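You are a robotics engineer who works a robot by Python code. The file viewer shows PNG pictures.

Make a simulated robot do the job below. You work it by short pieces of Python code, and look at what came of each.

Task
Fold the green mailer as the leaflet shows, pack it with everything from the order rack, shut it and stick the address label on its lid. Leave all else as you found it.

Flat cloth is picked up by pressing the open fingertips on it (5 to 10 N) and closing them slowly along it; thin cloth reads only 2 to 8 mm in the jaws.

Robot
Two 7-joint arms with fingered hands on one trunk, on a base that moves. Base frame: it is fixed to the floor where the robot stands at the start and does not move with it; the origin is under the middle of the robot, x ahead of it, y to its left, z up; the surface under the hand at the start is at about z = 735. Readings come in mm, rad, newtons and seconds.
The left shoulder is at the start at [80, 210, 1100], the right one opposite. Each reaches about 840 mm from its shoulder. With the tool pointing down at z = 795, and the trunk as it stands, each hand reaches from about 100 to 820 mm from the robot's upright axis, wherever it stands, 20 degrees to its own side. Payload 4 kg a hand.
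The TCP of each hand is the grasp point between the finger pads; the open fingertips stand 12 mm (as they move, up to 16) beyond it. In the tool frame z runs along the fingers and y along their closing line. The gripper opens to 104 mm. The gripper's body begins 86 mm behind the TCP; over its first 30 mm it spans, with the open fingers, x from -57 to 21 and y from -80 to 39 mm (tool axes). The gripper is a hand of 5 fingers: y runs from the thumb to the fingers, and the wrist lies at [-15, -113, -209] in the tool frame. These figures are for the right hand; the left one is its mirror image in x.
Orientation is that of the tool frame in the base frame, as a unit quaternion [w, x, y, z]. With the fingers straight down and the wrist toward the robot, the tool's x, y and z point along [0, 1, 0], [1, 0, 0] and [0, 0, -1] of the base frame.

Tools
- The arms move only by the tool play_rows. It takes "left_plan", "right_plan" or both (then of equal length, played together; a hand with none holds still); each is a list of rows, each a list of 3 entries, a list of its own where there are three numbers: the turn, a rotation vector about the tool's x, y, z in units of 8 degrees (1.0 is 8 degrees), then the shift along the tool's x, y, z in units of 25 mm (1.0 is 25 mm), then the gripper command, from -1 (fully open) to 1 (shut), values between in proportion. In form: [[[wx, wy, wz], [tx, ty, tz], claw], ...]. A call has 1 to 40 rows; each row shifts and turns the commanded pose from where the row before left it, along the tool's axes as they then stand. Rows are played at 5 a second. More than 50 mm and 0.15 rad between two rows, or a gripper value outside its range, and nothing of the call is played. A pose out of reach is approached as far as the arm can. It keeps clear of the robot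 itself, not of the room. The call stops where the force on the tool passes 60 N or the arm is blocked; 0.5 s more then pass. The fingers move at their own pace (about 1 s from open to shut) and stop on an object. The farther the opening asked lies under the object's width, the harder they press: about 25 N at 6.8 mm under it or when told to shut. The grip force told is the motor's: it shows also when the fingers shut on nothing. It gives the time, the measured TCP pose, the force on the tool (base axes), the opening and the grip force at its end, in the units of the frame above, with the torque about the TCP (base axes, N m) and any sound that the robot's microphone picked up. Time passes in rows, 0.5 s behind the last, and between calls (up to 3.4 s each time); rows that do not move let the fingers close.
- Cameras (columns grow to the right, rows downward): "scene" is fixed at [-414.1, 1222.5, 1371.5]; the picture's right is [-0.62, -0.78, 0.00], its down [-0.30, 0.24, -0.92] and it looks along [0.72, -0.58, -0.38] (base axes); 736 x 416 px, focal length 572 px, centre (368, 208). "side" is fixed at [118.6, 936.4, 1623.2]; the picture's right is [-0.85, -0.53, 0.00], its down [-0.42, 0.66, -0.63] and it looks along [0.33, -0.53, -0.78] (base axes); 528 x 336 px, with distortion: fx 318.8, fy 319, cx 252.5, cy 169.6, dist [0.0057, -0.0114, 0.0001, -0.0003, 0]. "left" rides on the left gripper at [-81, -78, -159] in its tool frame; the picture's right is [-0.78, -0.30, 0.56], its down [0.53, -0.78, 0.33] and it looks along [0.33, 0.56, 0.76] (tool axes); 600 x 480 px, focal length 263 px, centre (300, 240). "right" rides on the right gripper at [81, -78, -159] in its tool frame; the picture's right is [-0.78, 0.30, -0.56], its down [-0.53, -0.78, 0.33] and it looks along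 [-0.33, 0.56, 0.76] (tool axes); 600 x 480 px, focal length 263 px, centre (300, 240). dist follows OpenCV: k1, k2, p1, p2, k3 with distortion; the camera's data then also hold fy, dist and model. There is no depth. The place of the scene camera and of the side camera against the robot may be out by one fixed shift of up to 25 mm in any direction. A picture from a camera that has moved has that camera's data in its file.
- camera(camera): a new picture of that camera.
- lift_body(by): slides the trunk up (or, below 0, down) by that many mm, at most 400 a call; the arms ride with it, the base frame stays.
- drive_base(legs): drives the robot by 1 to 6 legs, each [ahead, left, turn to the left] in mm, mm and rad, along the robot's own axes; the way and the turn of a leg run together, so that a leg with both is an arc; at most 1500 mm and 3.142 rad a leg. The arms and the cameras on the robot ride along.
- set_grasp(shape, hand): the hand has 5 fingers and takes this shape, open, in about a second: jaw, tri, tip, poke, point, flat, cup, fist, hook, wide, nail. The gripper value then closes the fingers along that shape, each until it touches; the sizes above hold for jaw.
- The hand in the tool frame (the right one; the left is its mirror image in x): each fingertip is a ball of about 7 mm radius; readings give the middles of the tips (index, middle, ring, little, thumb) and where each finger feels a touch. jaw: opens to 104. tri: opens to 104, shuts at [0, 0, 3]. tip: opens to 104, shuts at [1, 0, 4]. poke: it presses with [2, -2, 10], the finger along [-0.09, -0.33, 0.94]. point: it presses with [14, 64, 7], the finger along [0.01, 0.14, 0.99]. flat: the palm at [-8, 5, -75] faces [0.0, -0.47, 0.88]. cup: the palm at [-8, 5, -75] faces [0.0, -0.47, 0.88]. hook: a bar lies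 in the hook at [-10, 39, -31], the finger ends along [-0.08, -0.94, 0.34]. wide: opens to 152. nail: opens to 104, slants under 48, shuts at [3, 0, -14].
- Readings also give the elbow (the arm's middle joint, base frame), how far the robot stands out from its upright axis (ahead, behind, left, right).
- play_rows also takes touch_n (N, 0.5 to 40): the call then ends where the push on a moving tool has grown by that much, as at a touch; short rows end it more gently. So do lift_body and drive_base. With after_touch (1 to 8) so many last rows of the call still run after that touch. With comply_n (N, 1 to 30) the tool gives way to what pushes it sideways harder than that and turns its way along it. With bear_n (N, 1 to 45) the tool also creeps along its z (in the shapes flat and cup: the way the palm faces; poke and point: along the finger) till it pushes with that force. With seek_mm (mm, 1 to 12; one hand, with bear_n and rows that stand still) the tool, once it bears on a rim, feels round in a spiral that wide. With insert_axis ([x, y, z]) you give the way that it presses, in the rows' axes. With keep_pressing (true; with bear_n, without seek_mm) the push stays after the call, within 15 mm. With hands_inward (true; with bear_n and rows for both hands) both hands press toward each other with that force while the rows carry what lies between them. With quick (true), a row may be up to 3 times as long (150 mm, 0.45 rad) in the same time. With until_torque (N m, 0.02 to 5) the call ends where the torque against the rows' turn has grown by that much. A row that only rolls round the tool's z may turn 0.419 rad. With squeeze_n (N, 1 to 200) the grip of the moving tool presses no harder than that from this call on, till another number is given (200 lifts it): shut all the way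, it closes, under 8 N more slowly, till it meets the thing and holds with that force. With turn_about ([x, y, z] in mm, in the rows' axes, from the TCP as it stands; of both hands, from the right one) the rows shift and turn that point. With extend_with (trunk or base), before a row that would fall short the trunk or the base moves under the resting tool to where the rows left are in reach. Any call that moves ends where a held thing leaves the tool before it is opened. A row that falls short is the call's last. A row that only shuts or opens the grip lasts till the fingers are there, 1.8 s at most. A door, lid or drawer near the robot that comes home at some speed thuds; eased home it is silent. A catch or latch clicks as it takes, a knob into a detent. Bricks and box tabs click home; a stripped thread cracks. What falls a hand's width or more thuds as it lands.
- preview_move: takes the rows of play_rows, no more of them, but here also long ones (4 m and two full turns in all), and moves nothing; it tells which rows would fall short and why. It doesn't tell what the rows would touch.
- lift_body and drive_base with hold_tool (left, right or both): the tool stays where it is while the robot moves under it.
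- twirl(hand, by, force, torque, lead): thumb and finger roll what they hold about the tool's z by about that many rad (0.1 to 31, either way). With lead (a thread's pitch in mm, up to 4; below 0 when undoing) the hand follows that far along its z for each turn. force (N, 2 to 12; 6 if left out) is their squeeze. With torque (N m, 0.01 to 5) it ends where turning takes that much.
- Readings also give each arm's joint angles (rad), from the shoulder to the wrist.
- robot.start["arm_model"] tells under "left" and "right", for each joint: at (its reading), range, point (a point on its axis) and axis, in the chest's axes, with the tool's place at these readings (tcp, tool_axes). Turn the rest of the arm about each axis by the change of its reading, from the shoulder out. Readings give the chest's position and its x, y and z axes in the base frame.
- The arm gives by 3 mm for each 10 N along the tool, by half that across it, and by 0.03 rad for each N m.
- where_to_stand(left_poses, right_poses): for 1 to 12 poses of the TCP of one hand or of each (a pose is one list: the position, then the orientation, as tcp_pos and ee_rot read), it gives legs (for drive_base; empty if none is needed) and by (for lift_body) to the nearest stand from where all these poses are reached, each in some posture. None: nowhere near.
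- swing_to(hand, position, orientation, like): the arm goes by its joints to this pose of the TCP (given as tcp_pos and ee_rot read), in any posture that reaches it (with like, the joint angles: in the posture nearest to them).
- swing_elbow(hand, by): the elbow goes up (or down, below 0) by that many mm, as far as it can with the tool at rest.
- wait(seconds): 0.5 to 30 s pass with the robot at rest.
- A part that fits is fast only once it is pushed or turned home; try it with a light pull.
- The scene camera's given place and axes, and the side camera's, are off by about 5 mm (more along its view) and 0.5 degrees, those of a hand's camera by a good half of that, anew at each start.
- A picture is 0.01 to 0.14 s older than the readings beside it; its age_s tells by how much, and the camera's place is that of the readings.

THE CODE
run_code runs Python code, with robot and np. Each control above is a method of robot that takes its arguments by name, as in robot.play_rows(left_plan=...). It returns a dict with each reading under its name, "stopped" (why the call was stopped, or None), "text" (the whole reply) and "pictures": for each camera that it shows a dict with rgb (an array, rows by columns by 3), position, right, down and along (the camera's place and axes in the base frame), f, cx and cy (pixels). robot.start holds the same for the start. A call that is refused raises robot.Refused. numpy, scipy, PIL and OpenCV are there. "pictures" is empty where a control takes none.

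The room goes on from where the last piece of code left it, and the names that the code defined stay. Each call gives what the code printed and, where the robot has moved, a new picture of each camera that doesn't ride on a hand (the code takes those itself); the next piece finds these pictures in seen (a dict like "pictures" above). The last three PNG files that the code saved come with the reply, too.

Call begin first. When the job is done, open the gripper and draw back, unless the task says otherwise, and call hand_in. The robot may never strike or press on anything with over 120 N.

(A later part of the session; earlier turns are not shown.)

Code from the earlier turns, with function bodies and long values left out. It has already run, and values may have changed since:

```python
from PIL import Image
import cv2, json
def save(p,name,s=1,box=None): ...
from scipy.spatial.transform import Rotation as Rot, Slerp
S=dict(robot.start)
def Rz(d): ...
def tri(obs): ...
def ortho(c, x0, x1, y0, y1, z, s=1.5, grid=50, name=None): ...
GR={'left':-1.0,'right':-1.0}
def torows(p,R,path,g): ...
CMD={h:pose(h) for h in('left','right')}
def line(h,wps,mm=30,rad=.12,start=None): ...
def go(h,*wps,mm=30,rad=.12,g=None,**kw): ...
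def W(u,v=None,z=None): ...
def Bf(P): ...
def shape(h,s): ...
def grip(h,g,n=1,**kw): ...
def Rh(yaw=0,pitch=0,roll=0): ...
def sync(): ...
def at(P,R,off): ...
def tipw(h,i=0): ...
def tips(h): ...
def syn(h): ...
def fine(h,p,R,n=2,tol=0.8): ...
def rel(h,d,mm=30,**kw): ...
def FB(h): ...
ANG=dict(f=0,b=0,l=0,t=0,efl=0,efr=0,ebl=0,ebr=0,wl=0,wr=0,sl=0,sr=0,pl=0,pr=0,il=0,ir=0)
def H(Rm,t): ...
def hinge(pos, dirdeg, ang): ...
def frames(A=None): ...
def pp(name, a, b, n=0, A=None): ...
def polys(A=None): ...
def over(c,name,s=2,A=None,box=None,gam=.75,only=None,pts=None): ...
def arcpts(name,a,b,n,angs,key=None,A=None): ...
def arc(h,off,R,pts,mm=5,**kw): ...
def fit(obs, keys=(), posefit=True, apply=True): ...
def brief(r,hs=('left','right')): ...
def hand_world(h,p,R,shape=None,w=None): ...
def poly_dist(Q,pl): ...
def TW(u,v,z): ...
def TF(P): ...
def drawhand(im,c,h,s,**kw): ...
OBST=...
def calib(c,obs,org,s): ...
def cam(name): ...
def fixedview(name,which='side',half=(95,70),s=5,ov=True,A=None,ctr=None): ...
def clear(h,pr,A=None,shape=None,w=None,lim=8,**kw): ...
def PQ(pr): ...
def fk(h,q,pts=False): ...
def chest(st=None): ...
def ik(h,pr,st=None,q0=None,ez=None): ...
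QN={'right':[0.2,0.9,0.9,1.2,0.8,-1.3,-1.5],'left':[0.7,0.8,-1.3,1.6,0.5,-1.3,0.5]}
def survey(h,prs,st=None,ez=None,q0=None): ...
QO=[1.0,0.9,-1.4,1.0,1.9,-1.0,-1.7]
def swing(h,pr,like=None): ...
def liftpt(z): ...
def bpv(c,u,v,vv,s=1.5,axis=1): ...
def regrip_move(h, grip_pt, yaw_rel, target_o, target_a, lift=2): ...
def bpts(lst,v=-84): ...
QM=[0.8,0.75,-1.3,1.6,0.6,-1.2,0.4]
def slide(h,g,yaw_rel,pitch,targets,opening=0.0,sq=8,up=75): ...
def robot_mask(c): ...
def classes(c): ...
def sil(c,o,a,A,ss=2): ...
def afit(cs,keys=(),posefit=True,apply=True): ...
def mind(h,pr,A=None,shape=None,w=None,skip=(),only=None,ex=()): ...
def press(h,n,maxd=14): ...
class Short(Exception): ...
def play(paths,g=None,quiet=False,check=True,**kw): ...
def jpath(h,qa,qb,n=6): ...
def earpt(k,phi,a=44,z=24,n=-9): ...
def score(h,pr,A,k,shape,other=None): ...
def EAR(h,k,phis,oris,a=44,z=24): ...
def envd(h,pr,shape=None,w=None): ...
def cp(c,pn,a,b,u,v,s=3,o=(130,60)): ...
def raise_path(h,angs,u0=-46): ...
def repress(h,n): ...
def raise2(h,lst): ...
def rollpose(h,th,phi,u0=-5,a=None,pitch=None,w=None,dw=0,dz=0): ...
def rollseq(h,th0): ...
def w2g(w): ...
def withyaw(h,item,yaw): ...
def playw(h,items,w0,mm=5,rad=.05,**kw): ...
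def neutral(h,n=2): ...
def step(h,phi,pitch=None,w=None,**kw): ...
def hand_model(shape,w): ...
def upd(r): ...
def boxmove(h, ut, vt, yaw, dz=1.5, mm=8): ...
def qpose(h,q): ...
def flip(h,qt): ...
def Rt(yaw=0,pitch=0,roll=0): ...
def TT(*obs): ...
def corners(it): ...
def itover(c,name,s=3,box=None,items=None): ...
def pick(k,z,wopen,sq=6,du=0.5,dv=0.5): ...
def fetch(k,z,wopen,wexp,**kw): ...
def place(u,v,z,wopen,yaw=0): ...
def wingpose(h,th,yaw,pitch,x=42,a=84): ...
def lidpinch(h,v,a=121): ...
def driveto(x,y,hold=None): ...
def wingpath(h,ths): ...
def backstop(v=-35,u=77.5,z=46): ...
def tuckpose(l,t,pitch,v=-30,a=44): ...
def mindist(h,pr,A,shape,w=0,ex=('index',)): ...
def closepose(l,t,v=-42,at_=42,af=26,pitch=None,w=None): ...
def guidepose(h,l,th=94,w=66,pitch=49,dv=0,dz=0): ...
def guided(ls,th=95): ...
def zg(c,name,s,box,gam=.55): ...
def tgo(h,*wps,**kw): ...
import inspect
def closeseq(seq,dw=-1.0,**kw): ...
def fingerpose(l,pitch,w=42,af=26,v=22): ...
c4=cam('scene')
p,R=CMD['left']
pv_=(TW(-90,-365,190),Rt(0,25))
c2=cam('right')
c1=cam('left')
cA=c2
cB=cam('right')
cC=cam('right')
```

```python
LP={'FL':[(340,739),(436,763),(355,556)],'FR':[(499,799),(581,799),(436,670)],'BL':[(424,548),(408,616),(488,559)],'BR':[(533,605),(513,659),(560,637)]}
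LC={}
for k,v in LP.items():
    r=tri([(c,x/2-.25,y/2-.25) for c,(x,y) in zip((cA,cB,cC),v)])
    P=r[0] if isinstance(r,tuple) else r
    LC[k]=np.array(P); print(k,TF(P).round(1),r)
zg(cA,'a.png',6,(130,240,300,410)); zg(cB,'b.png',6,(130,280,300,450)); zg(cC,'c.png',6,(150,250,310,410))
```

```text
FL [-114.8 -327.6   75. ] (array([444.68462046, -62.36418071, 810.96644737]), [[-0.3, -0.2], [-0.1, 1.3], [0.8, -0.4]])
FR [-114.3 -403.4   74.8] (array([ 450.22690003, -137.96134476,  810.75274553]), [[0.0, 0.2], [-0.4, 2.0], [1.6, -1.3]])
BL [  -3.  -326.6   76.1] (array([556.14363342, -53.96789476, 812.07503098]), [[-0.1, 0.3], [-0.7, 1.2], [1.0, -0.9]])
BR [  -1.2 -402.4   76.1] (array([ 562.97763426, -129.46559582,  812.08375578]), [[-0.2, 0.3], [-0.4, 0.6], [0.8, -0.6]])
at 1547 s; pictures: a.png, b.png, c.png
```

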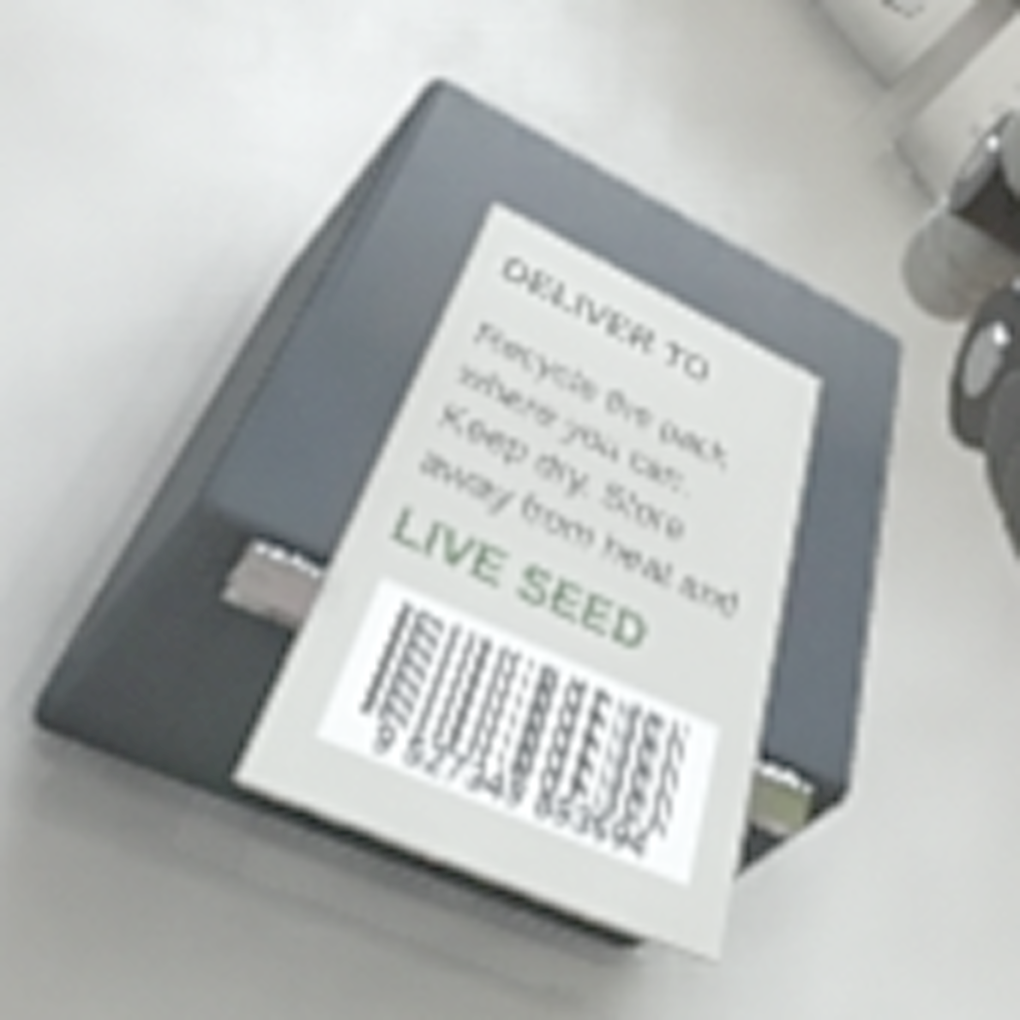

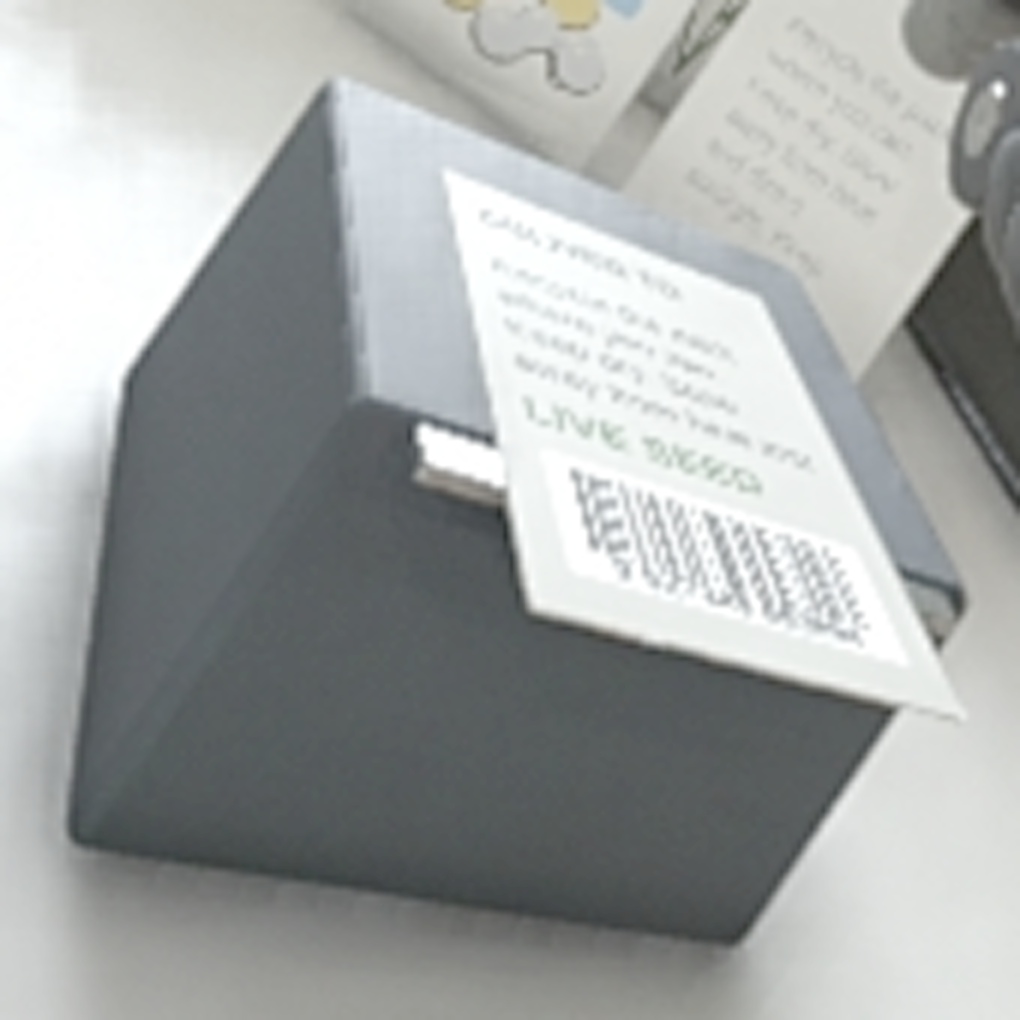

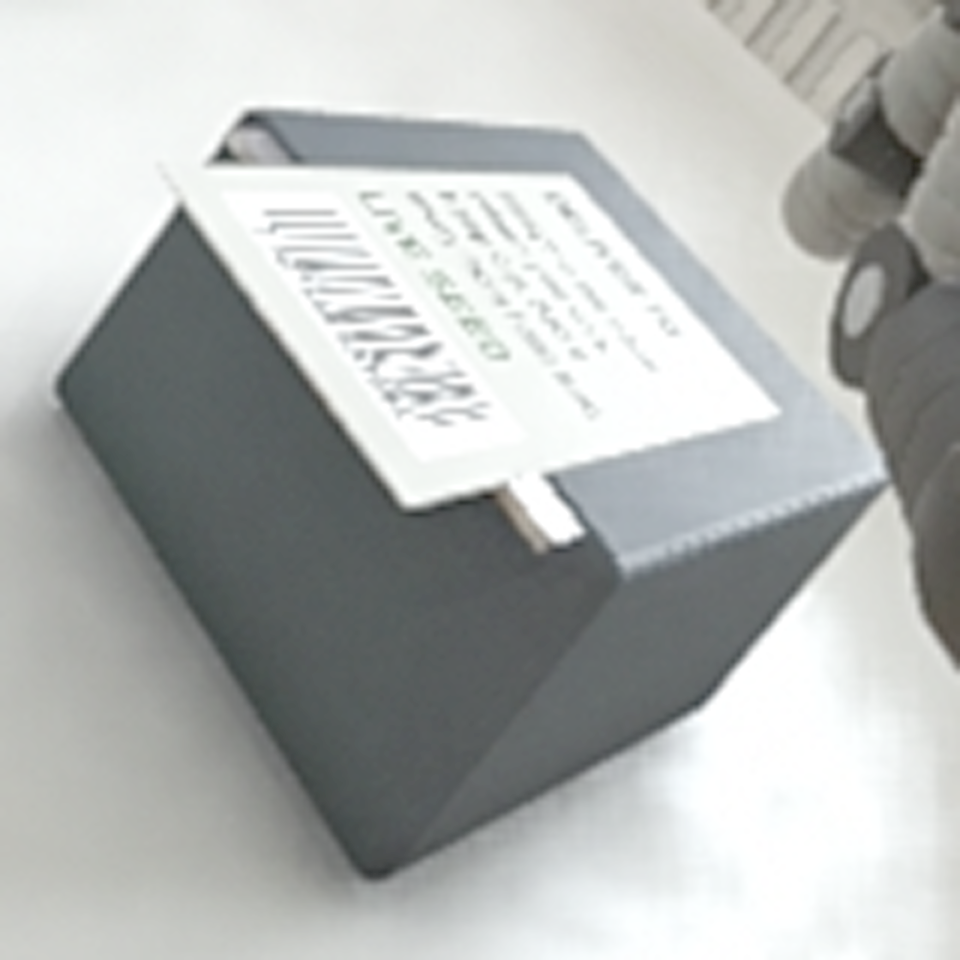

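```python
sync()
R=Rt(35,15)
cp=np.array([-81,-78,-159.]); al=np.array([.33,.56,.76])
tgt=TW(25,370,80)
for yaw,pt in [(35,15),(25,15),(45,20),(30,25)]:
    R=Rt(yaw,pt); d=R@al; p=tgt-d*300-R@cp
    print(yaw,pt,TF(p).round(0),(Rz(-3.8)@d).round(2),clear('left',(p,R),shape='tri',w=42))
```

```text
35 15 [-51. 295. 123.] [ 0.41  0.69 -0.59] 
25 15 [-62. 309. 123.] [ 0.53  0.61 -0.59] 
45 20 [-39. 281. 114.] [ 0.32  0.79 -0.52] 
30 25 [-62. 299. 104.] [ 0.55  0.7  -0.45]
at 1547 s; pictures: none, as the robot has not moved
```

```python
pl=(TW(-55,420,150),Rt(30,15))
for q in line('left',[pl],30,.12): print(clear('left',q,shape='tri',w=42,lim=25),end='|')
go('left',(TW(-75,250,175),Rt(15,12)),pl,quiet=True)
c1=cam('left'); save(c1,'a.png',2)
```

```text
|||||||||||
at 1550 s; pictures: scene, side, a.png
```

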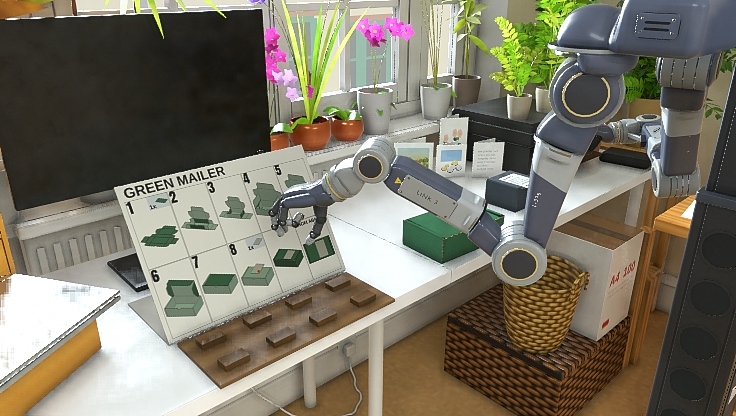

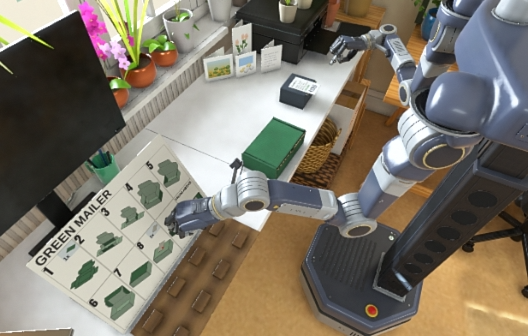

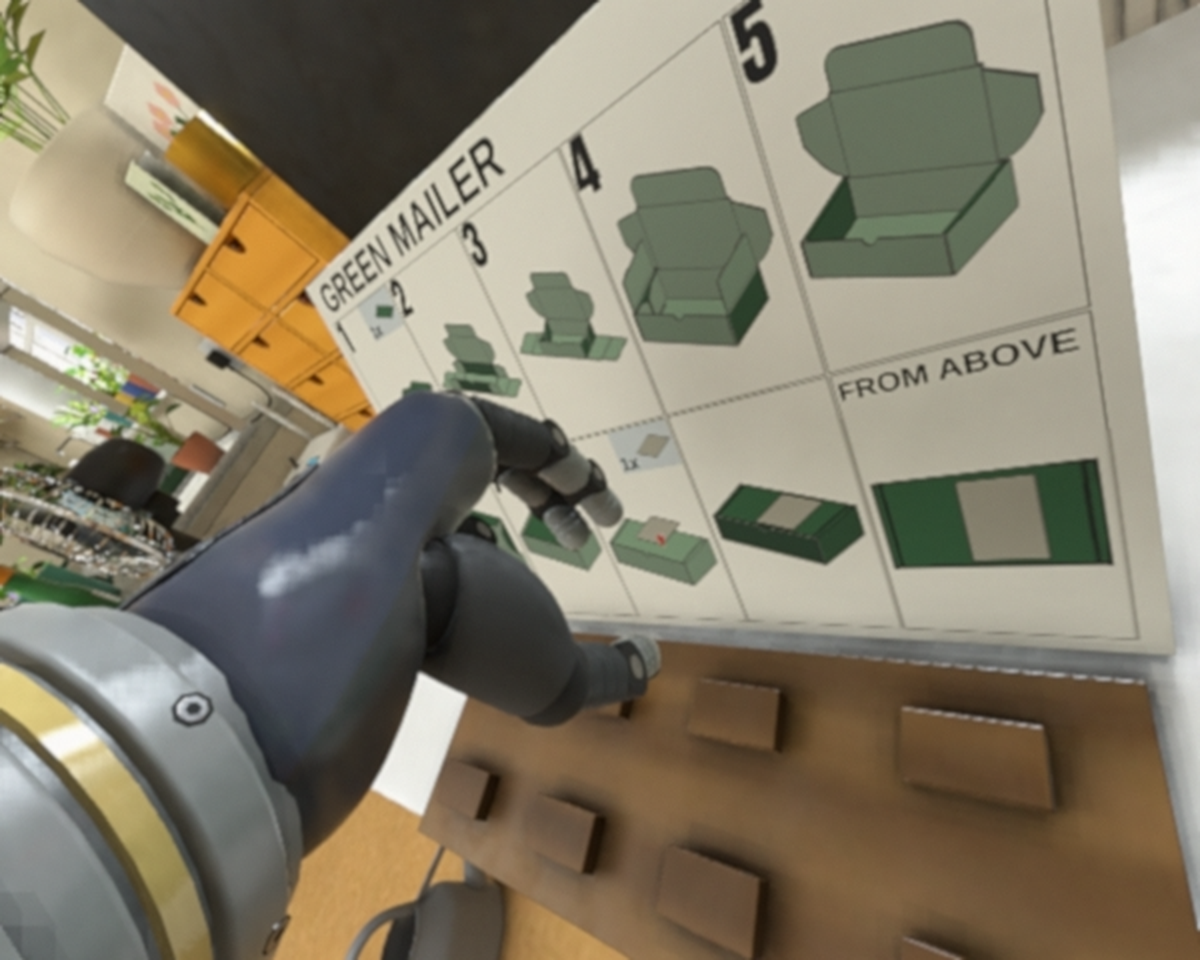

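```python
src=np.float32([(873,485),(1098,459),(1112,564),(895,568)])/2-.25
dst=np.float32([(0,0),(218,0),(218,137),(0,137)])
s=4; off=np.float32([30,30])
H=cv2.getPerspectiveTransform(src,(dst+off)*s)
im=cv2.warpPerspective(np.ascontiguousarray(c1['rgb']),H,(278*s,197*s),flags=cv2.INTER_CUBIC)
im=(255*(im/255.)**.6).astype(np.uint8)
Image.fromarray(im).save('a.png')
off=np.float32([600,60]); s=2
H=cv2.getPerspectiveTransform(src,(dst+off)*s)
im=cv2.warpPerspective(np.ascontiguousarray(c1['rgb']),H,(850*s,250*s),flags=cv2.INTER_CUBIC)
im=(255*(im/255.)**.6).astype(np.uint8)
Image.fromarray(im).save('b.png')
```

```text
at 1550 s; pictures: a.png, b.png
```

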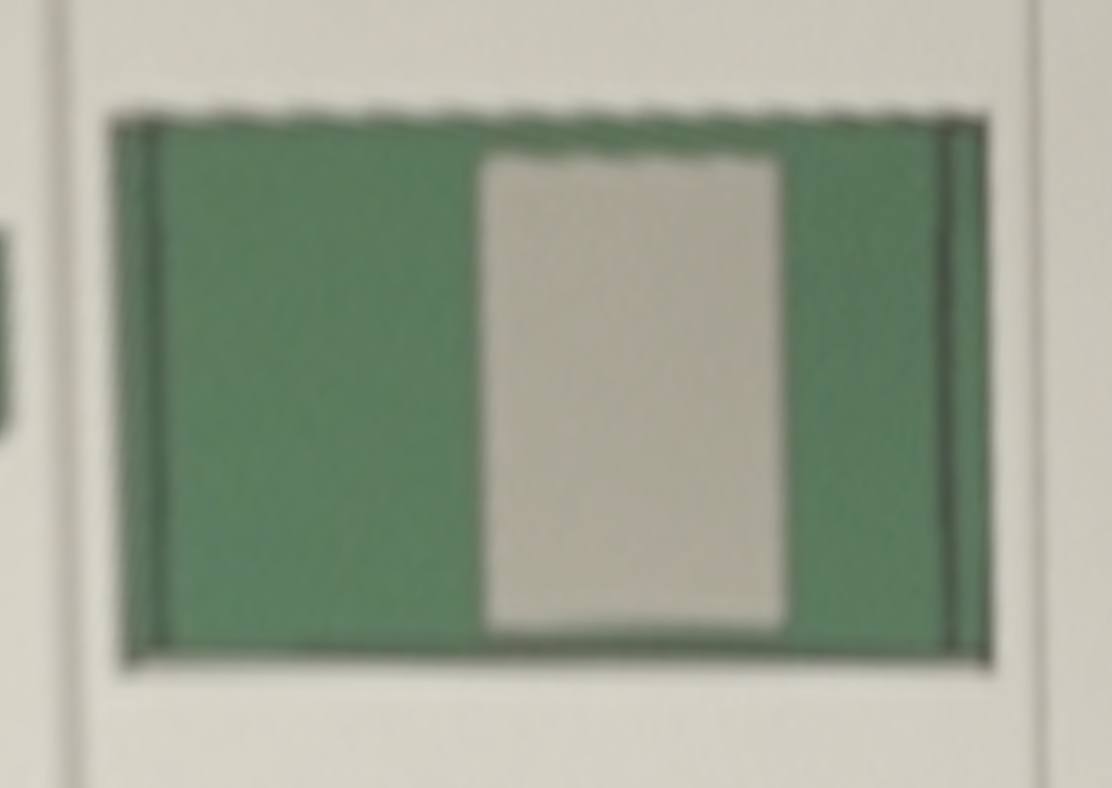

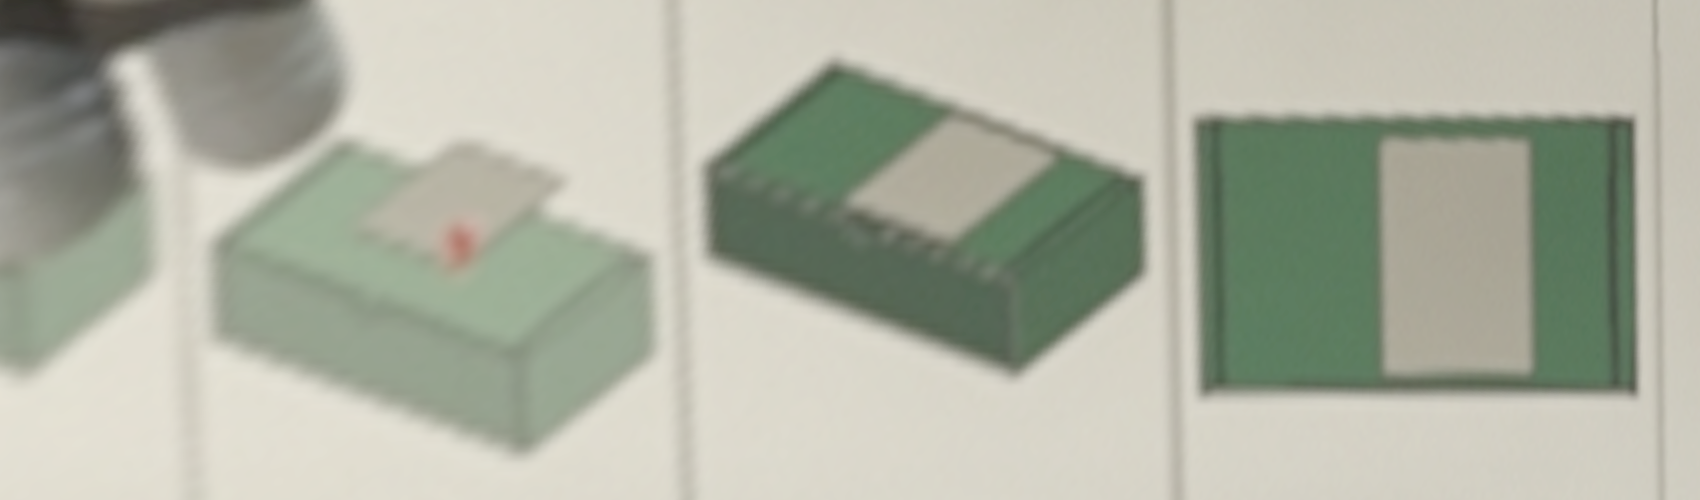

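```python
go('left',(TW(-75,250,185),Rt(15,12)),(W([-10,130,180]),Rh(0,10)),quiet=True)
```

```text
at 1553 s; pictures: scene, side
```

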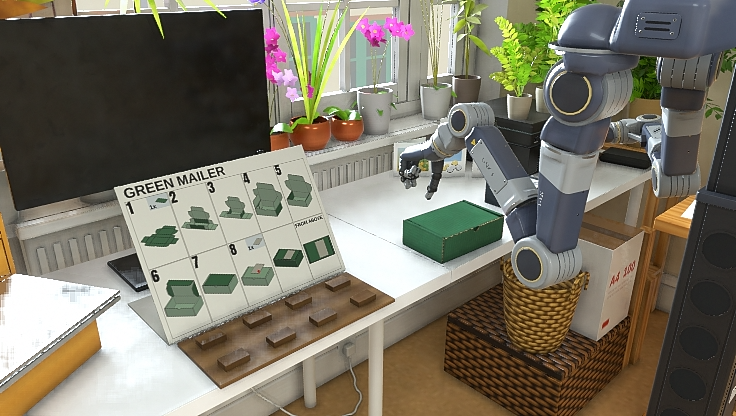

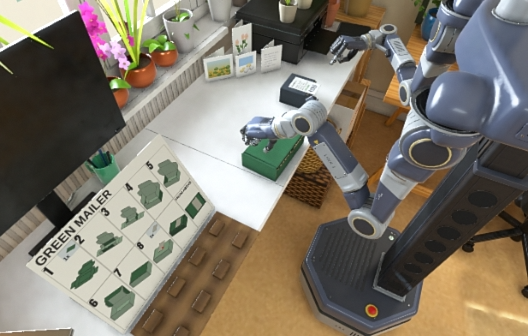

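```python
sync()
print(OBST)
lb,M=hand_model('tri',1); 
for l_,m in zip(lb,M):
    if l_ in('thumb',): print(l_,m.round(0),end=';')
print()
for pt in (70,75,80,85,90):
    R=Rt(0,pt); pk=at(TW(-104,-365,75.3),R,[0,0,3])
    print('pick',pt,clear('right',pk,shape='tri',w=24,lim=30))
# lay-down: far edge at u=59, z=65.5
for tilt in (12,16,20,25,30,35):
  for off in (0,10,20):
    th=np.radians(tilt); P=np.array([59-103*np.cos(th),-20,66+103*np.sin(th)])
    R=Rh(0,90-tilt-off); pl_=at(W(P),R,[0,0,3])
    print('lay tilt',tilt,'off',off,P.round(0),clear('right',pl_,shape='tri',w=1,lim=12),'||',clear('right',pl_,shape='tri',w=12,lim=12))
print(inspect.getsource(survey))
```

```text
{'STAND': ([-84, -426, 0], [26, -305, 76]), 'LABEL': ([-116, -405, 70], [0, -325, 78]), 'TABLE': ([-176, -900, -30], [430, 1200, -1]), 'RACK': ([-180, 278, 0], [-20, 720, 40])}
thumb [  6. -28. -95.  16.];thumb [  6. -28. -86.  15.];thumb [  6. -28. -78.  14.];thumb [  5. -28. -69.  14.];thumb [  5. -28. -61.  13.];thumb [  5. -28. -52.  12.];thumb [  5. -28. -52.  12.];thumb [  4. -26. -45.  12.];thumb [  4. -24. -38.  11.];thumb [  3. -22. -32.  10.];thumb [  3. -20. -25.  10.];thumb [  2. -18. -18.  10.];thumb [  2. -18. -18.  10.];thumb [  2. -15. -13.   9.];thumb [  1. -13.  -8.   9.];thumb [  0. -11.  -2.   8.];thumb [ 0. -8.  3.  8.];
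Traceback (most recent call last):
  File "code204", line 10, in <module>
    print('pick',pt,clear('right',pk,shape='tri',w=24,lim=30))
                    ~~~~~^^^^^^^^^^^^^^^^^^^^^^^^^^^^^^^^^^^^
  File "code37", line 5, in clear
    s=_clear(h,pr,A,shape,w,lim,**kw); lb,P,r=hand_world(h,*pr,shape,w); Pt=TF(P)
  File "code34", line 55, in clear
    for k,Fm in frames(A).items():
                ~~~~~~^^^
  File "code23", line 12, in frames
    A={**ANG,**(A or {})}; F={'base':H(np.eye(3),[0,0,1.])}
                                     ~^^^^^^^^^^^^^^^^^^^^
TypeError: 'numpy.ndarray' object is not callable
at 1553 s; pictures: none, as the robot has not moved
```

```python
def H(R,t):
    M=np.eye(4); M[:3,:3]=R; M[:3,3]=t; return M
print(pp('l',129.5,0,0,{'l':90}))
for pt in (70,75,80,85,90):
    R=Rt(0,pt); pk=at(TW(-104,-365,75.3),R,[0,0,3])
    print('pick',pt,clear('right',pk,shape='tri',w=24,lim=30))
for tilt in (12,16,20,25,30,35):
  for of in (0,10,20):
    th=np.radians(tilt); P=np.array([59-103*np.cos(th),-20,66+103*np.sin(th)])
    R=Rh(0,90-tilt-of); pl_=at(W(P),R,[0,0,3])
    print('lay tilt',tilt,'off',of,P.round(0),clear('right',pl_,shape='tri',w=1,lim=12),'||',clear('right',pl_,shape='tri',w=12,lim=12))
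```

```text
[-60.45264481   0.          70.47988858]
pick 70 LABEL/thumb:5 STAND/middle:13
pick 75 LABEL/thumb:6 STAND/middle:14
pick 80 LABEL/thumb:6 STAND/middle:16
pick 85 LABEL/thumb:7 STAND/thumb:14
pick 90 LABEL/thumb:7 STAND/thumb:12 TABLE/thumb:27
lay tilt 12 off 0 [-42. -20.  87.] f/thumb:-2 l/thumb:-0 t/thumb:-0 || f/thumb:-9 l/thumb:-6 t/thumb:-6
lay tilt 12 off 10 [-42. -20.  87.] f/thumb:2 l/thumb:3 t/thumb:3 || f/thumb:-4 t/thumb:-3 l/thumb:-3
lay tilt 12 off 20 [-42. -20.  87.] l/thumb:5 t/thumb:6 f/thumb:7 || l/thumb:1 f/thumb:1 t/thumb:1
lay tilt 16 off 0 [-40. -20.  94.] f/thumb:7 l/thumb:7 t/thumb:7 || f/thumb:-0 t/thumb:1 l/thumb:1
lay tilt 16 off 10 [-40. -20.  94.] f/thumb:11 l/thumb:11 t/thumb:11 || f/thumb:5 l/thumb:6 t/thumb:6
lay tilt 16 off 20 [-40. -20.  94.]  || l/thumb:8 t/thumb:9 f/thumb:10
lay tilt 20 off 0 [-38. -20. 101.]  || f/thumb:8 l/thumb:9 t/thumb:9
lay tilt 20 off 10 [-38. -20. 101.]  || 
lay tilt 20 off 20 [-38. -20. 101.]  || 
lay tilt 25 off 0 [-34. -20. 110.]  || 
lay tilt 25 off 10 [-34. -20. 110.]  || 
lay tilt 25 off 20 [-34. -20. 110.]  || 
lay tilt 30 off 0 [-30. -20. 118.]  || 
lay tilt 30 off 10 [-30. -20. 118.]  || 
lay tilt 30 off 20 [-30. -20. 118.]  || 
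lay tilt 35 off 0 [-25. -20. 125.]  || 
lay tilt 35 off 10 [-25. -20. 125.]  || 
lay tilt 35 off 20 [-25. -20. 125.]  || 
at 1553 s; pictures: none, as the robot has not moved
```

```python
print({k:S[k] for k in S if 'chest' in k or 'base' in k or 'joint' in k})
print([ (j['range']) for j in robot.start['arm_model']['right']['joints']] if isinstance(robot.start['arm_model']['right'],dict) and 'joints' in robot.start['arm_model']['right'] else robot.start['arm_model']['right'])
def laypose(tilt,of=0,zf=66,uf=59,v=-20,Lg=103):
    th=np.radians(tilt); P=np.array([uf-Lg*np.cos(th),v,zf+Lg*np.sin(th)]); return at(W(P),Rh(0,90-tilt-of),[0,0,3])
pk=at(TW(-104,-365,75.3),Rt(0,85),[0,0,3]); pk0=at(TW(-150,-365,75.3),Rt(0,85),[0,0,3])
r=robot.where_to_stand(right_poses=[qpose(*p) if False else list(p[0])+list(np.roll(Rot.from_matrix(p[1]).as_quat(),1)) for p in (pk0,pk,laypose(20))])
print(r['text'])
```

```text
{'left_joint angles': [-0.002, 0.154, -0.206, 2.08, -0.075, -1.417, 0.12], 'right_joint angles': [1.368, 0.478, -0.414, 1.201, 1.628, -1.758, -1.524], 'chest position': [-15.6, 194.0, 1200.0], 'chest axes': [[0.9968, 0.0803, -0.0017], [-0.0803, 0.9968, 0.0009], [0.0017, -0.0008, 1.0]], "left joints allow a turn about the tool's z of": [4.014, -3.491], "right joints allow a turn about the tool's z of": [4.014, -1.745]}
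{'at': [-0.37577, 1.05592, 0.23265, 1.63642, -0.34976, -1.99613, -0.06597], 'range': [[-1.8675, 1.8675], [-1.15192, 2.16421], [-2.56563, 2.56563], [0.03491, 2.56563], [-2.86234, 2.86234], [-2.00713, 2.00713], [-3.00197, 3.00197]], 'point': [[76.8, -211.3, 70.1], [77.0, -211.2, 0.1], [150.0, -182.4, -44.0], [309.7, -114.4, -163.8], [338.3, -126.6, -70.8], [435.0, -138.9, 108.4], [477.3, -138.9, 52.7]], 'axis': [[0.0027, 0.0011, -1.0], [0.367, -0.9302, 0.0], [0.811, 0.3199, -0.4899], [0.252, -0.9466, -0.201], [0.4737, -0.0605, 0.8786], [-0.0524, -0.9978, -0.0405], [0.6054, 0.0005, -0.7959]], 'slides': [False, False, False, False, False, False, False], 'tcp': [549.4, -123.8, -100.3], 'tool_axes': [[0.0, 1.0, 0.0006], [1.0, 0.0, 0.0045], [0.0045, 0.0006, -1.0]]}
legs: []
by: -100.0
at 1553 s; pictures: scene, side
```

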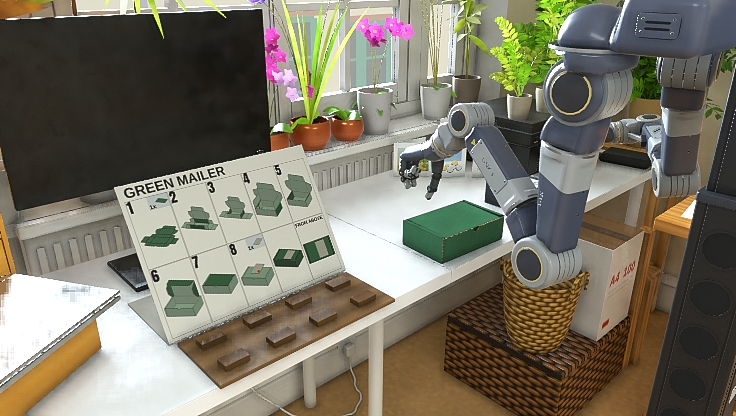

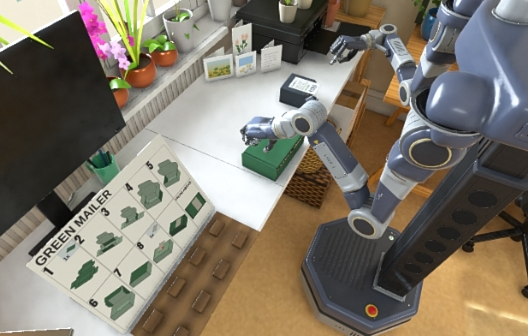

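```python
print(S['robot x, y, heading'])
q0=S['right_joint angles']
mid=at(TW(-110,-200,150),Rt(0,75),[0,0,3])
for st in [(-16,194,.08,1200),(-16,194,.08,1080),(-100,190,.08,1080),(-100,190,.08,1000),(-140,230,.08,1050)]:
    print(st)
    try: survey('right',[pk0,pk,mid,laypose(20)],st=st,q0=q0)
    except Exception as e: print(e); break
```

```text
[-19.1, 196.7, 0.082]
(-16, 194, 0.08, 1200)
   right err 0 q [ 1.62 -0.19 -0.46  0.98  2.18 -1.64 -2.45] elbow [ 71.  65. 909.] sw 511
   right err 0 q [ 1.55 -0.09 -0.68  0.91  2.4  -1.49 -2.58] elbow [ 65.  31. 903.] sw 522
   right err 0 q [ 1.27 -0.71 -0.5   1.58  2.1  -1.15 -2.57] elbow [ -5. 181. 985.] sw 393
   right err 0 q [ 1.59 -1.07 -0.41  1.26  1.8  -1.47 -3.01] elbow [  58.  261. 1073.] sw 461
(-16, 194, 0.08, 1080)
   right err 0 q [ 1.64 -0.41 -0.4   1.56  2.06 -1.48 -2.1 ] elbow [ 72. 127. 813.] sw 399
   right err 0 q [ 1.66 -0.34 -0.6   1.49  2.11 -1.33 -2.19] elbow [ 71. 106. 803.] sw 413
   right err 0 q [ 1.36 -0.95 -0.59  2.03  1.79 -1.06 -2.29] elbow [ -2. 230. 920.] sw 283
   right err 8 q [ 1.16 -1.16 -0.73  1.73  2.11 -0.97 -3.01] elbow [-63. 232. 974.] sw 360
(-100, 190, 0.08, 1080)
   right err 0 q [ 1.6  -0.23 -0.74  1.42  2.25 -1.17 -2.3 ] elbow [-21.  67. 791.] sw 429
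   right err 0 q [ 1.49 -0.04 -0.92  1.31  2.55 -0.99 -2.5 ] elbow [-22.   7. 781.] sw 451
   right err 0 q [ 1.14 -0.44 -0.91  1.85  2.23 -0.47 -2.52] elbow [-85. 100. 814.] sw 330
   right err 0 q [ 1.44 -1.11 -0.91  1.57  1.98 -0.88 -3.01] elbow [-76. 250. 958.] sw 396
(-100, 190, 0.08, 1000)
   right err 0 q [ 1.55 -0.26 -0.73  1.71  2.13 -0.99 -2.08] elbow [-25.  76. 714.] sw 364
   right err 0 q [ 1.5  -0.08 -0.91  1.6   2.37 -0.79 -2.27] elbow [-24.  19. 702.] sw 389
   right err 0 q [ 0.89 -0.22 -0.92  2.06  2.14 -0.05 -2.31] elbow [-67.  31. 710.] sw 275
   right err 0 q [ 1.12 -0.26 -1.73  1.79  1.15  0.61 -1.59] elbow [-56.  39. 709.] sw 345
(-140, 230, 0.08, 1050)
   right err 0 q [ 1.2   0.02 -0.54  1.38  2.47 -0.96 -2.33] elbow [-57.  33. 750.] sw 437
   right err 0 q [ 1.04  0.16 -0.55  1.25  2.67 -0.88 -2.49] elbow [-34.  -5. 751.] sw 463
   right err 0 q [ 0.89 -0.09 -0.79  1.83  2.6  -0.21 -2.64] elbow [-82.  47. 753.] sw 334
   right err 0 q [ 1.39 -0.81 -1.2   1.66  2.25 -0.5  -3.01] elbow [-118.  235.  848.] sw 376
at 1553 s; pictures: none, as the robot has not moved
```

```python
q1=[0.1,0.0,0.0,1.2,0.0,0.5,0.0]
for st in [(-16,194,.08,1200),(-16,194,.08,1100),(-100,190,.08,1100),(-140,230,.08,1100),(-140,260,.08,1050)]:
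    print(st)
    survey('right',[pk0,pk,mid,laypose(20)],st=st,q0=q1)
print(QN,QM,QO)
```

```text
(-16, 194, 0.08, 1200)
   right err 0 q [ 0.01 -0.21  0.57  0.98 -0.4   1.46  0.46] elbow [  0.  -5. 910.] sw 511
   right err 0 q [ 0.01 -0.09  0.6   0.91 -0.48  1.42  0.47] elbow [ 39.  -1. 903.] sw 522
   right err 0 q [ 0.27 -0.47 -0.25  1.58 -0.11  0.83 -0.02] elbow [-71.  15. 942.] sw 393
   right err 0 q [ 0.88 -0.63 -0.93  1.26 -0.14  1.   -0.4 ] elbow [-60. 111. 964.] sw 461
(-16, 194, 0.08, 1100)
   right err 0 q [-0.09 -0.44  0.52  1.47 -0.21  1.13  0.48] elbow [-62. -24. 836.] sw 417
   right err 0 q [-0.13 -0.3   0.56  1.41 -0.28  1.07  0.49] elbow [-24. -21. 818.] sw 431
   right err 0 q [ 0.24 -0.55 -0.26  1.96 -0.11  0.53 -0.03] elbow [-91.  13. 854.] sw 301
   right err 0 q [ 0.78 -0.78 -0.94  1.65 -0.16  0.74 -0.49] elbow [-97. 118. 894.] sw 378
(-100, 190, 0.08, 1100)
   right err 0 q [ 0.15 -0.15  0.38  1.34 -0.47  1.06  0.58] elbow [-64.  -2. 806.] sw 446
   right err 0 q [ 0.14 -0.01  0.38  1.23 -0.5   1.03  0.56] elbow [-23.  -5. 800.] sw 467
   right err 0 q [ 0.39 -0.24 -0.42  1.78 -0.01  0.39 -0.1 ] elbow [-91.   5. 813.] sw 346
   right err 0 q [-0.01  0.01 -0.79  1.51  1.16  0.94 -1.27] elbow [-13. -29. 800.] sw 410
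(-140, 230, 0.08, 1100)
   right err 0 q [ 0.46  0.05  0.23  1.18 -0.64  1.11  0.71] elbow [-46.  32. 800.] sw 477
   right err 0 q [ 0.42  0.18  0.22  1.05 -0.62  1.08  0.65] elbow [-10.  19. 801.] sw 500
   right err 0 q [ 0.31 -0.1  -0.24  1.69 -0.17  0.36  0.16] elbow [-91.  32. 803.] sw 368
   right err 0 q [-0.04  0.01 -0.56  1.51  1.07  0.76 -1.15] elbow [-56.  14. 800.] sw 410
(-140, 260, 0.08, 1050)
   right err 0 q [ 0.54  0.07  0.23  1.32 -0.77  1.03  0.91] elbow [-38.  59. 750.] sw 449
   right err 0 q [ 0.49  0.19  0.21  1.19 -0.74  0.99  0.83] elbow [ -5.  44. 752.] sw 474
   right err 0 q [ 0.27 -0.06 -0.1   1.83 -0.67  0.24  0.71] elbow [-81.  61. 752.] sw 334
   right err 0 q [ 1.3  -0.62 -1.22  1.71 -0.63  0.38  0.04] elbow [-123.  219.  811.] sw 362
{'right': [0.2, 0.9, 0.9, 1.2, 0.8, -1.3, -1.5], 'left': [0.7, 0.8, -1.3, 1.6, 0.5, -1.3, 0.5]} [0.8, 0.75, -1.3, 1.6, 0.6, -1.2, 0.4] [1.0, 0.9, -1.4, 1.0, 1.9, -1.0, -1.7]
at 1553 s; pictures: none, as the robot has not moved
```

```python
c3=cam('side')
ortho(c3,-800,400,-300,900,30,s=.8,grid=100,name='a.png')
print({k:S[k] for k in S if 'stand' in k or 'out' in k})
```

```text
{'stands out': [532.0, 270.0, 274.0, 631.0], "left joints allow a turn about the tool's z of": [4.014, -3.491], "right joints allow a turn about the tool's z of": [4.014, -1.745], 'left hand out of reach, approached as far as the arm can': 'row 1', 'right hand out of reach, approached as far as the arm can': 'row 1'}
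at 1553 s; pictures: a.png
```

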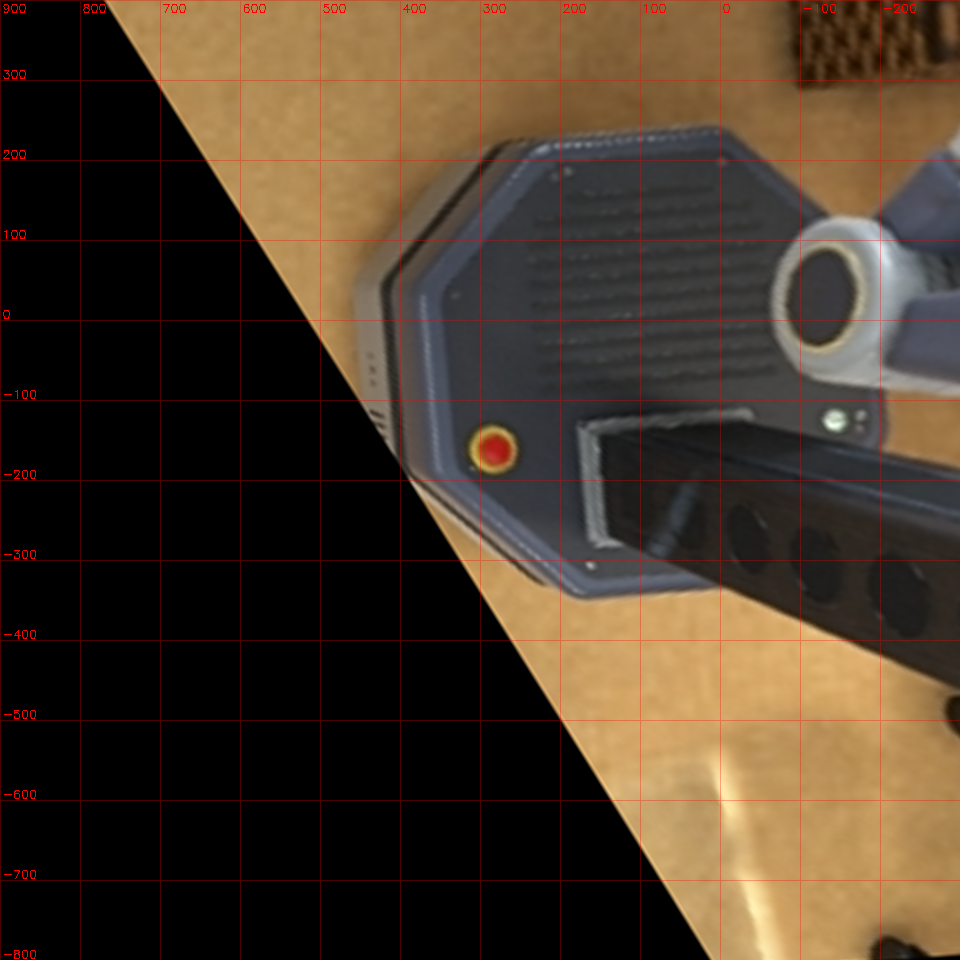

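```python
sync()
go('right',(TW(-110,-330,260),Rt(15,20)),quiet=True)
driveto(-105,200,hold='both')
r=upd(robot.lift_body(by=-100,hold_tool='both')); sync(); print(r['stopped'],S['chest position'])
tips('right'); tips('left')
pf=(TW(-130,-330,250),Rt(0,40))
qs=survey('right',[pf],q0=[0.1,0.2,0.3,1.6,-0.3,-0.5,0.3])
jpath('right',S['right_joint angles'],qs[0],8)
```

```text
[-102.6, 199.6, 0.081] [-100.0, 199.1, 1200.5] None
None [-98.7, 199.8, 1102.8]
right tips B: [[1.2, -299.0, 256.4], [-15.6, -316.9, 301.8], [-16.1, -333.6, 307.4], [-16.2, -346.2, 313.1], [-19.1, -302.7, 296.7]] elbow [133.6, -174.2, 898.5] q [0.929, 0.878, -0.525, 1.873, 0.888, -1.546, -0.093]
left tips B: [[19.0, 124.4, 180.2], [19.8, 141.6, 180.1], [-26.0, 156.9, 231.8], [-27.8, 168.0, 238.7], [-36.4, 132.8, 171.2]] elbow [130.8, 438.6, 854.6] q [0.0, 0.665, -0.218, 1.827, 0.019, -1.665, 0.164]
   right err 0 q [ 0.29  0.35  0.22  2.21  0.46 -1.3  -0.33] elbow [ 79. -17. 814.] sw 235
   tcp [451. -64. 997.] elbow [ 133. -175.  897.] wrist [ 286. -136. 1153.]
   tcp [ 456.  -51. 1008.] elbow [ 138. -149.  881.] wrist [ 278. -128. 1146.]
   tcp [ 458.  -42. 1015.] elbow [ 138. -123.  866.] wrist [ 268. -121. 1136.]
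   tcp [ 458.  -39. 1018.] elbow [133. -97. 852.] wrist [ 259. -115. 1125.]
   tcp [ 455.  -40. 1016.] elbow [125. -73. 840.] wrist [ 248. -109. 1112.]
   tcp [ 449.  -46. 1009.] elbow [113. -52. 830.] wrist [ 236. -104. 1099.]
   tcp [441. -54. 999.] elbow [ 97. -33. 821.] wrist [ 223. -100. 1086.]
   tcp [430. -66. 986.] elbow [ 79. -17. 814.] wrist [ 210.  -95. 1073.]
at 1559 s; pictures: scene, side
```

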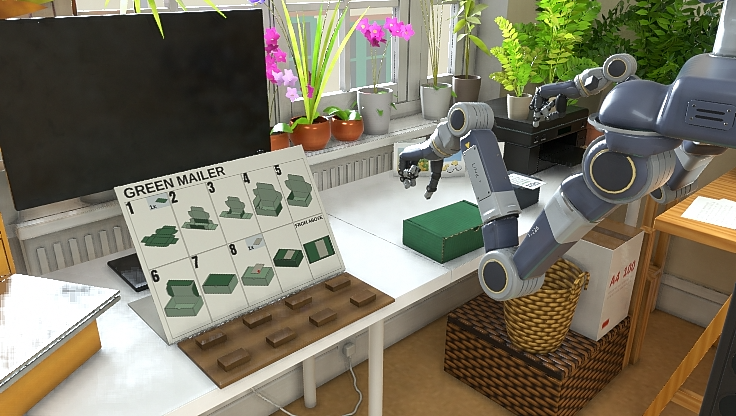

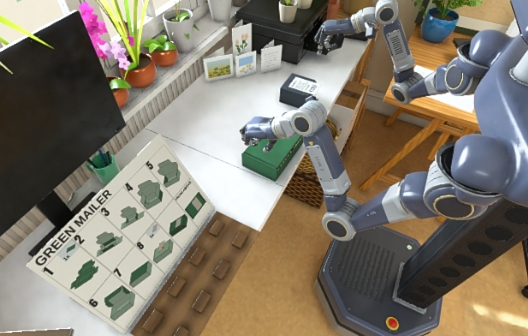

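```python
shape('right','tri'); sync()
grip('right',w2g(24),3,squeeze_n=12)
pf=(TW(-150,-365,170),Rt(0,80))
qs=survey('right',[pf,pk0,pk],q0=[0.15,-0.1,0.2,1.6,-0.2,0.6,0.3])
jpath('right',S['right_joint angles'],qs[0],8)
```

```text
right err 0 q [ 0.04 -0.2   0.52  1.74 -0.69  0.7   0.92] elbow [-80.   3. 812.] sw 357
   right err 0 q [ 0.08 -0.12  0.48  1.31 -0.48  1.08  0.61] elbow [-60.   5. 807.] sw 452
   right err 0 q [ 0.08  0.02  0.48  1.2  -0.55  1.05  0.6 ] elbow [-17.   6. 802.] sw 473
   tcp [451. -64. 995.] elbow [ 133. -175.  897.] wrist [ 286. -136. 1152.]
   tcp [ 506.  -85. 1020.] elbow [ 129. -131.  865.] wrist [ 295. -138. 1116.]
   tcp [ 533. -126. 1026.] elbow [113. -89. 839.] wrist [ 299. -137. 1070.]
   tcp [ 532. -169. 1014.] elbow [ 86. -52. 820.] wrist [ 296. -133. 1019.]
   tcp [ 511. -195.  995.] elbow [ 51. -22. 808.] wrist [ 285. -127.  966.]
   tcp [ 482. -192.  975.] elbow [ 10.  -2. 802.] wrist [ 262. -122.  914.]
   tcp [ 450. -158.  949.] elbow [-35.   6. 804.] wrist [ 229. -123.  867.]
   tcp [ 412. -102.  906.] elbow [-80.   3. 812.] wrist [ 188. -132.  831.]
at 1563 s; pictures: scene, side
```

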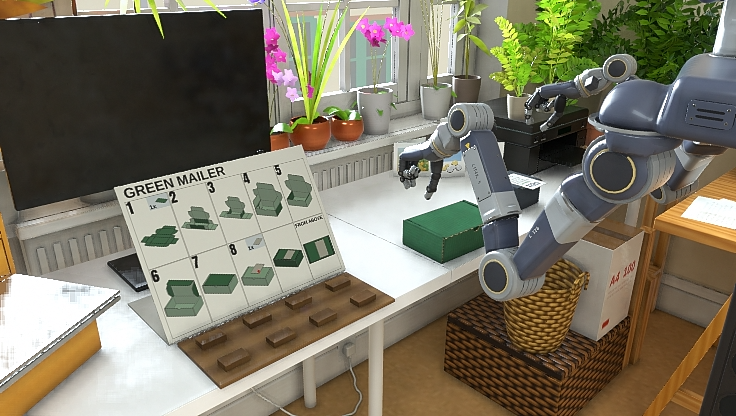

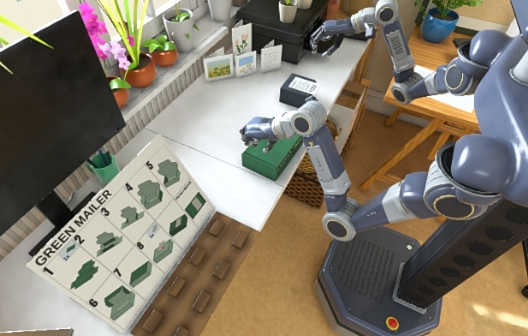

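```python
swing('right',pf,qs[0])
fine('right',*pf)
pk0=at(TW(-150,-365,75.3),Rt(0,85),[0,0,3])
print(clear('right',pk0,shape='tri',w=24,lim=40))
go('right',at(TW(-155,-365,110),Rt(0,85),[0,0,3]),quiet=True)
r=go('right',pk0,mm=10,touch_n=4,quiet=True); print(r['stopped'])
fine('right',*pk0); tips('right'); print(S['right_width'])
c2=cam('right'); zg(c2,'a.png',2,None) if False else save(c2,'a.png',2)
```

```text
Traceback (most recent call last):
  File "code212", line 2, in <module>
    swing('right',pf,qs[0])
    ~~~~~^^^^^^^^^^^^^^^^^^
  File "code43", line 9, in swing
    r=upd(robot.swing_to(hand=h,position=[float(x) for x in pr[0]],orientation=R2q(pr[1]),**kw)); sync(); brief(r,[h]); tips(h); return r
          ~~~~~~~~~~~~~~^^^^^^^^^^^^^^^^^^^^^^^^^^^^^^^^^^^^^^^^^^^^^^^^^^^^^^^^^^^^^^^^^^^^^^^
Refused: it found no way there; nothing moved
at 1563 s; pictures: scene, side
```

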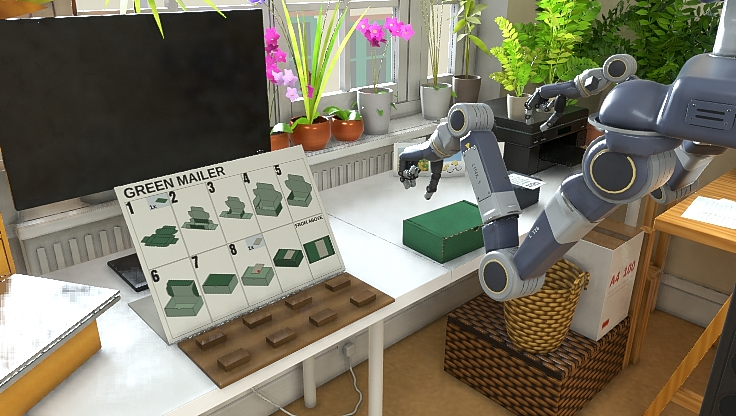

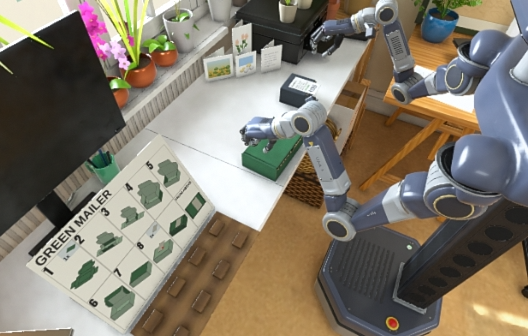

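```python
sync()
wps=[(TW(-100,-350,220),Rt(0,45)),(TW(-130,-365,170),Rt(0,80)),at(TW(-150,-365,110),Rt(0,85),[0,0,3]),pk0,pk]
path=line('right',wps,30,.12); print(len(path))
print(robot.preview_move(right_plan=torows(*CMD['right'],path,GR['right']))['text'])
```

```text
18
every row is in reach
right fingertips at the last pose, as now bent (base frame): [[460.0, -91.0, 829.0], [461.0, -109.0, 829.0], [400.0, -129.0, 808.0], [395.0, -141.0, 808.0], [456.0, -100.0, 790.0]]
at 1563 s; pictures: scene, side
```

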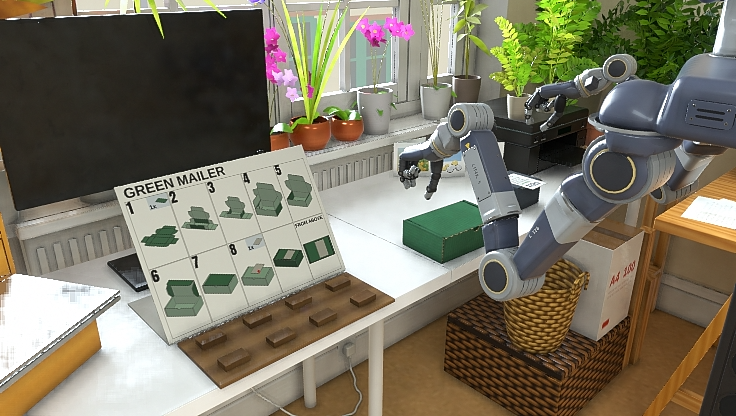

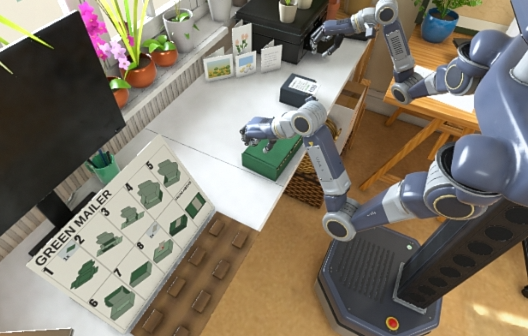

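```python
go('right',wps[0],wps[1],quiet=True); syn('right'); tips('right'); print(S['right_width'])
c2=cam('right'); save(c2,'a.png',1.5)
```

```text
right tips B: [[-16.0, -331.3, 184.8], [-14.8, -347.7, 185.8], [-77.1, -369.0, 170.5], [-81.6, -381.1, 170.2], [-22.8, -340.0, 147.2]] elbow [-39.5, 44.4, 805.9] q [1.21, -0.127, -0.515, 1.693, 2.182, -0.808, -2.072]
25.5
at 1565 s; pictures: scene, side, a.png
```

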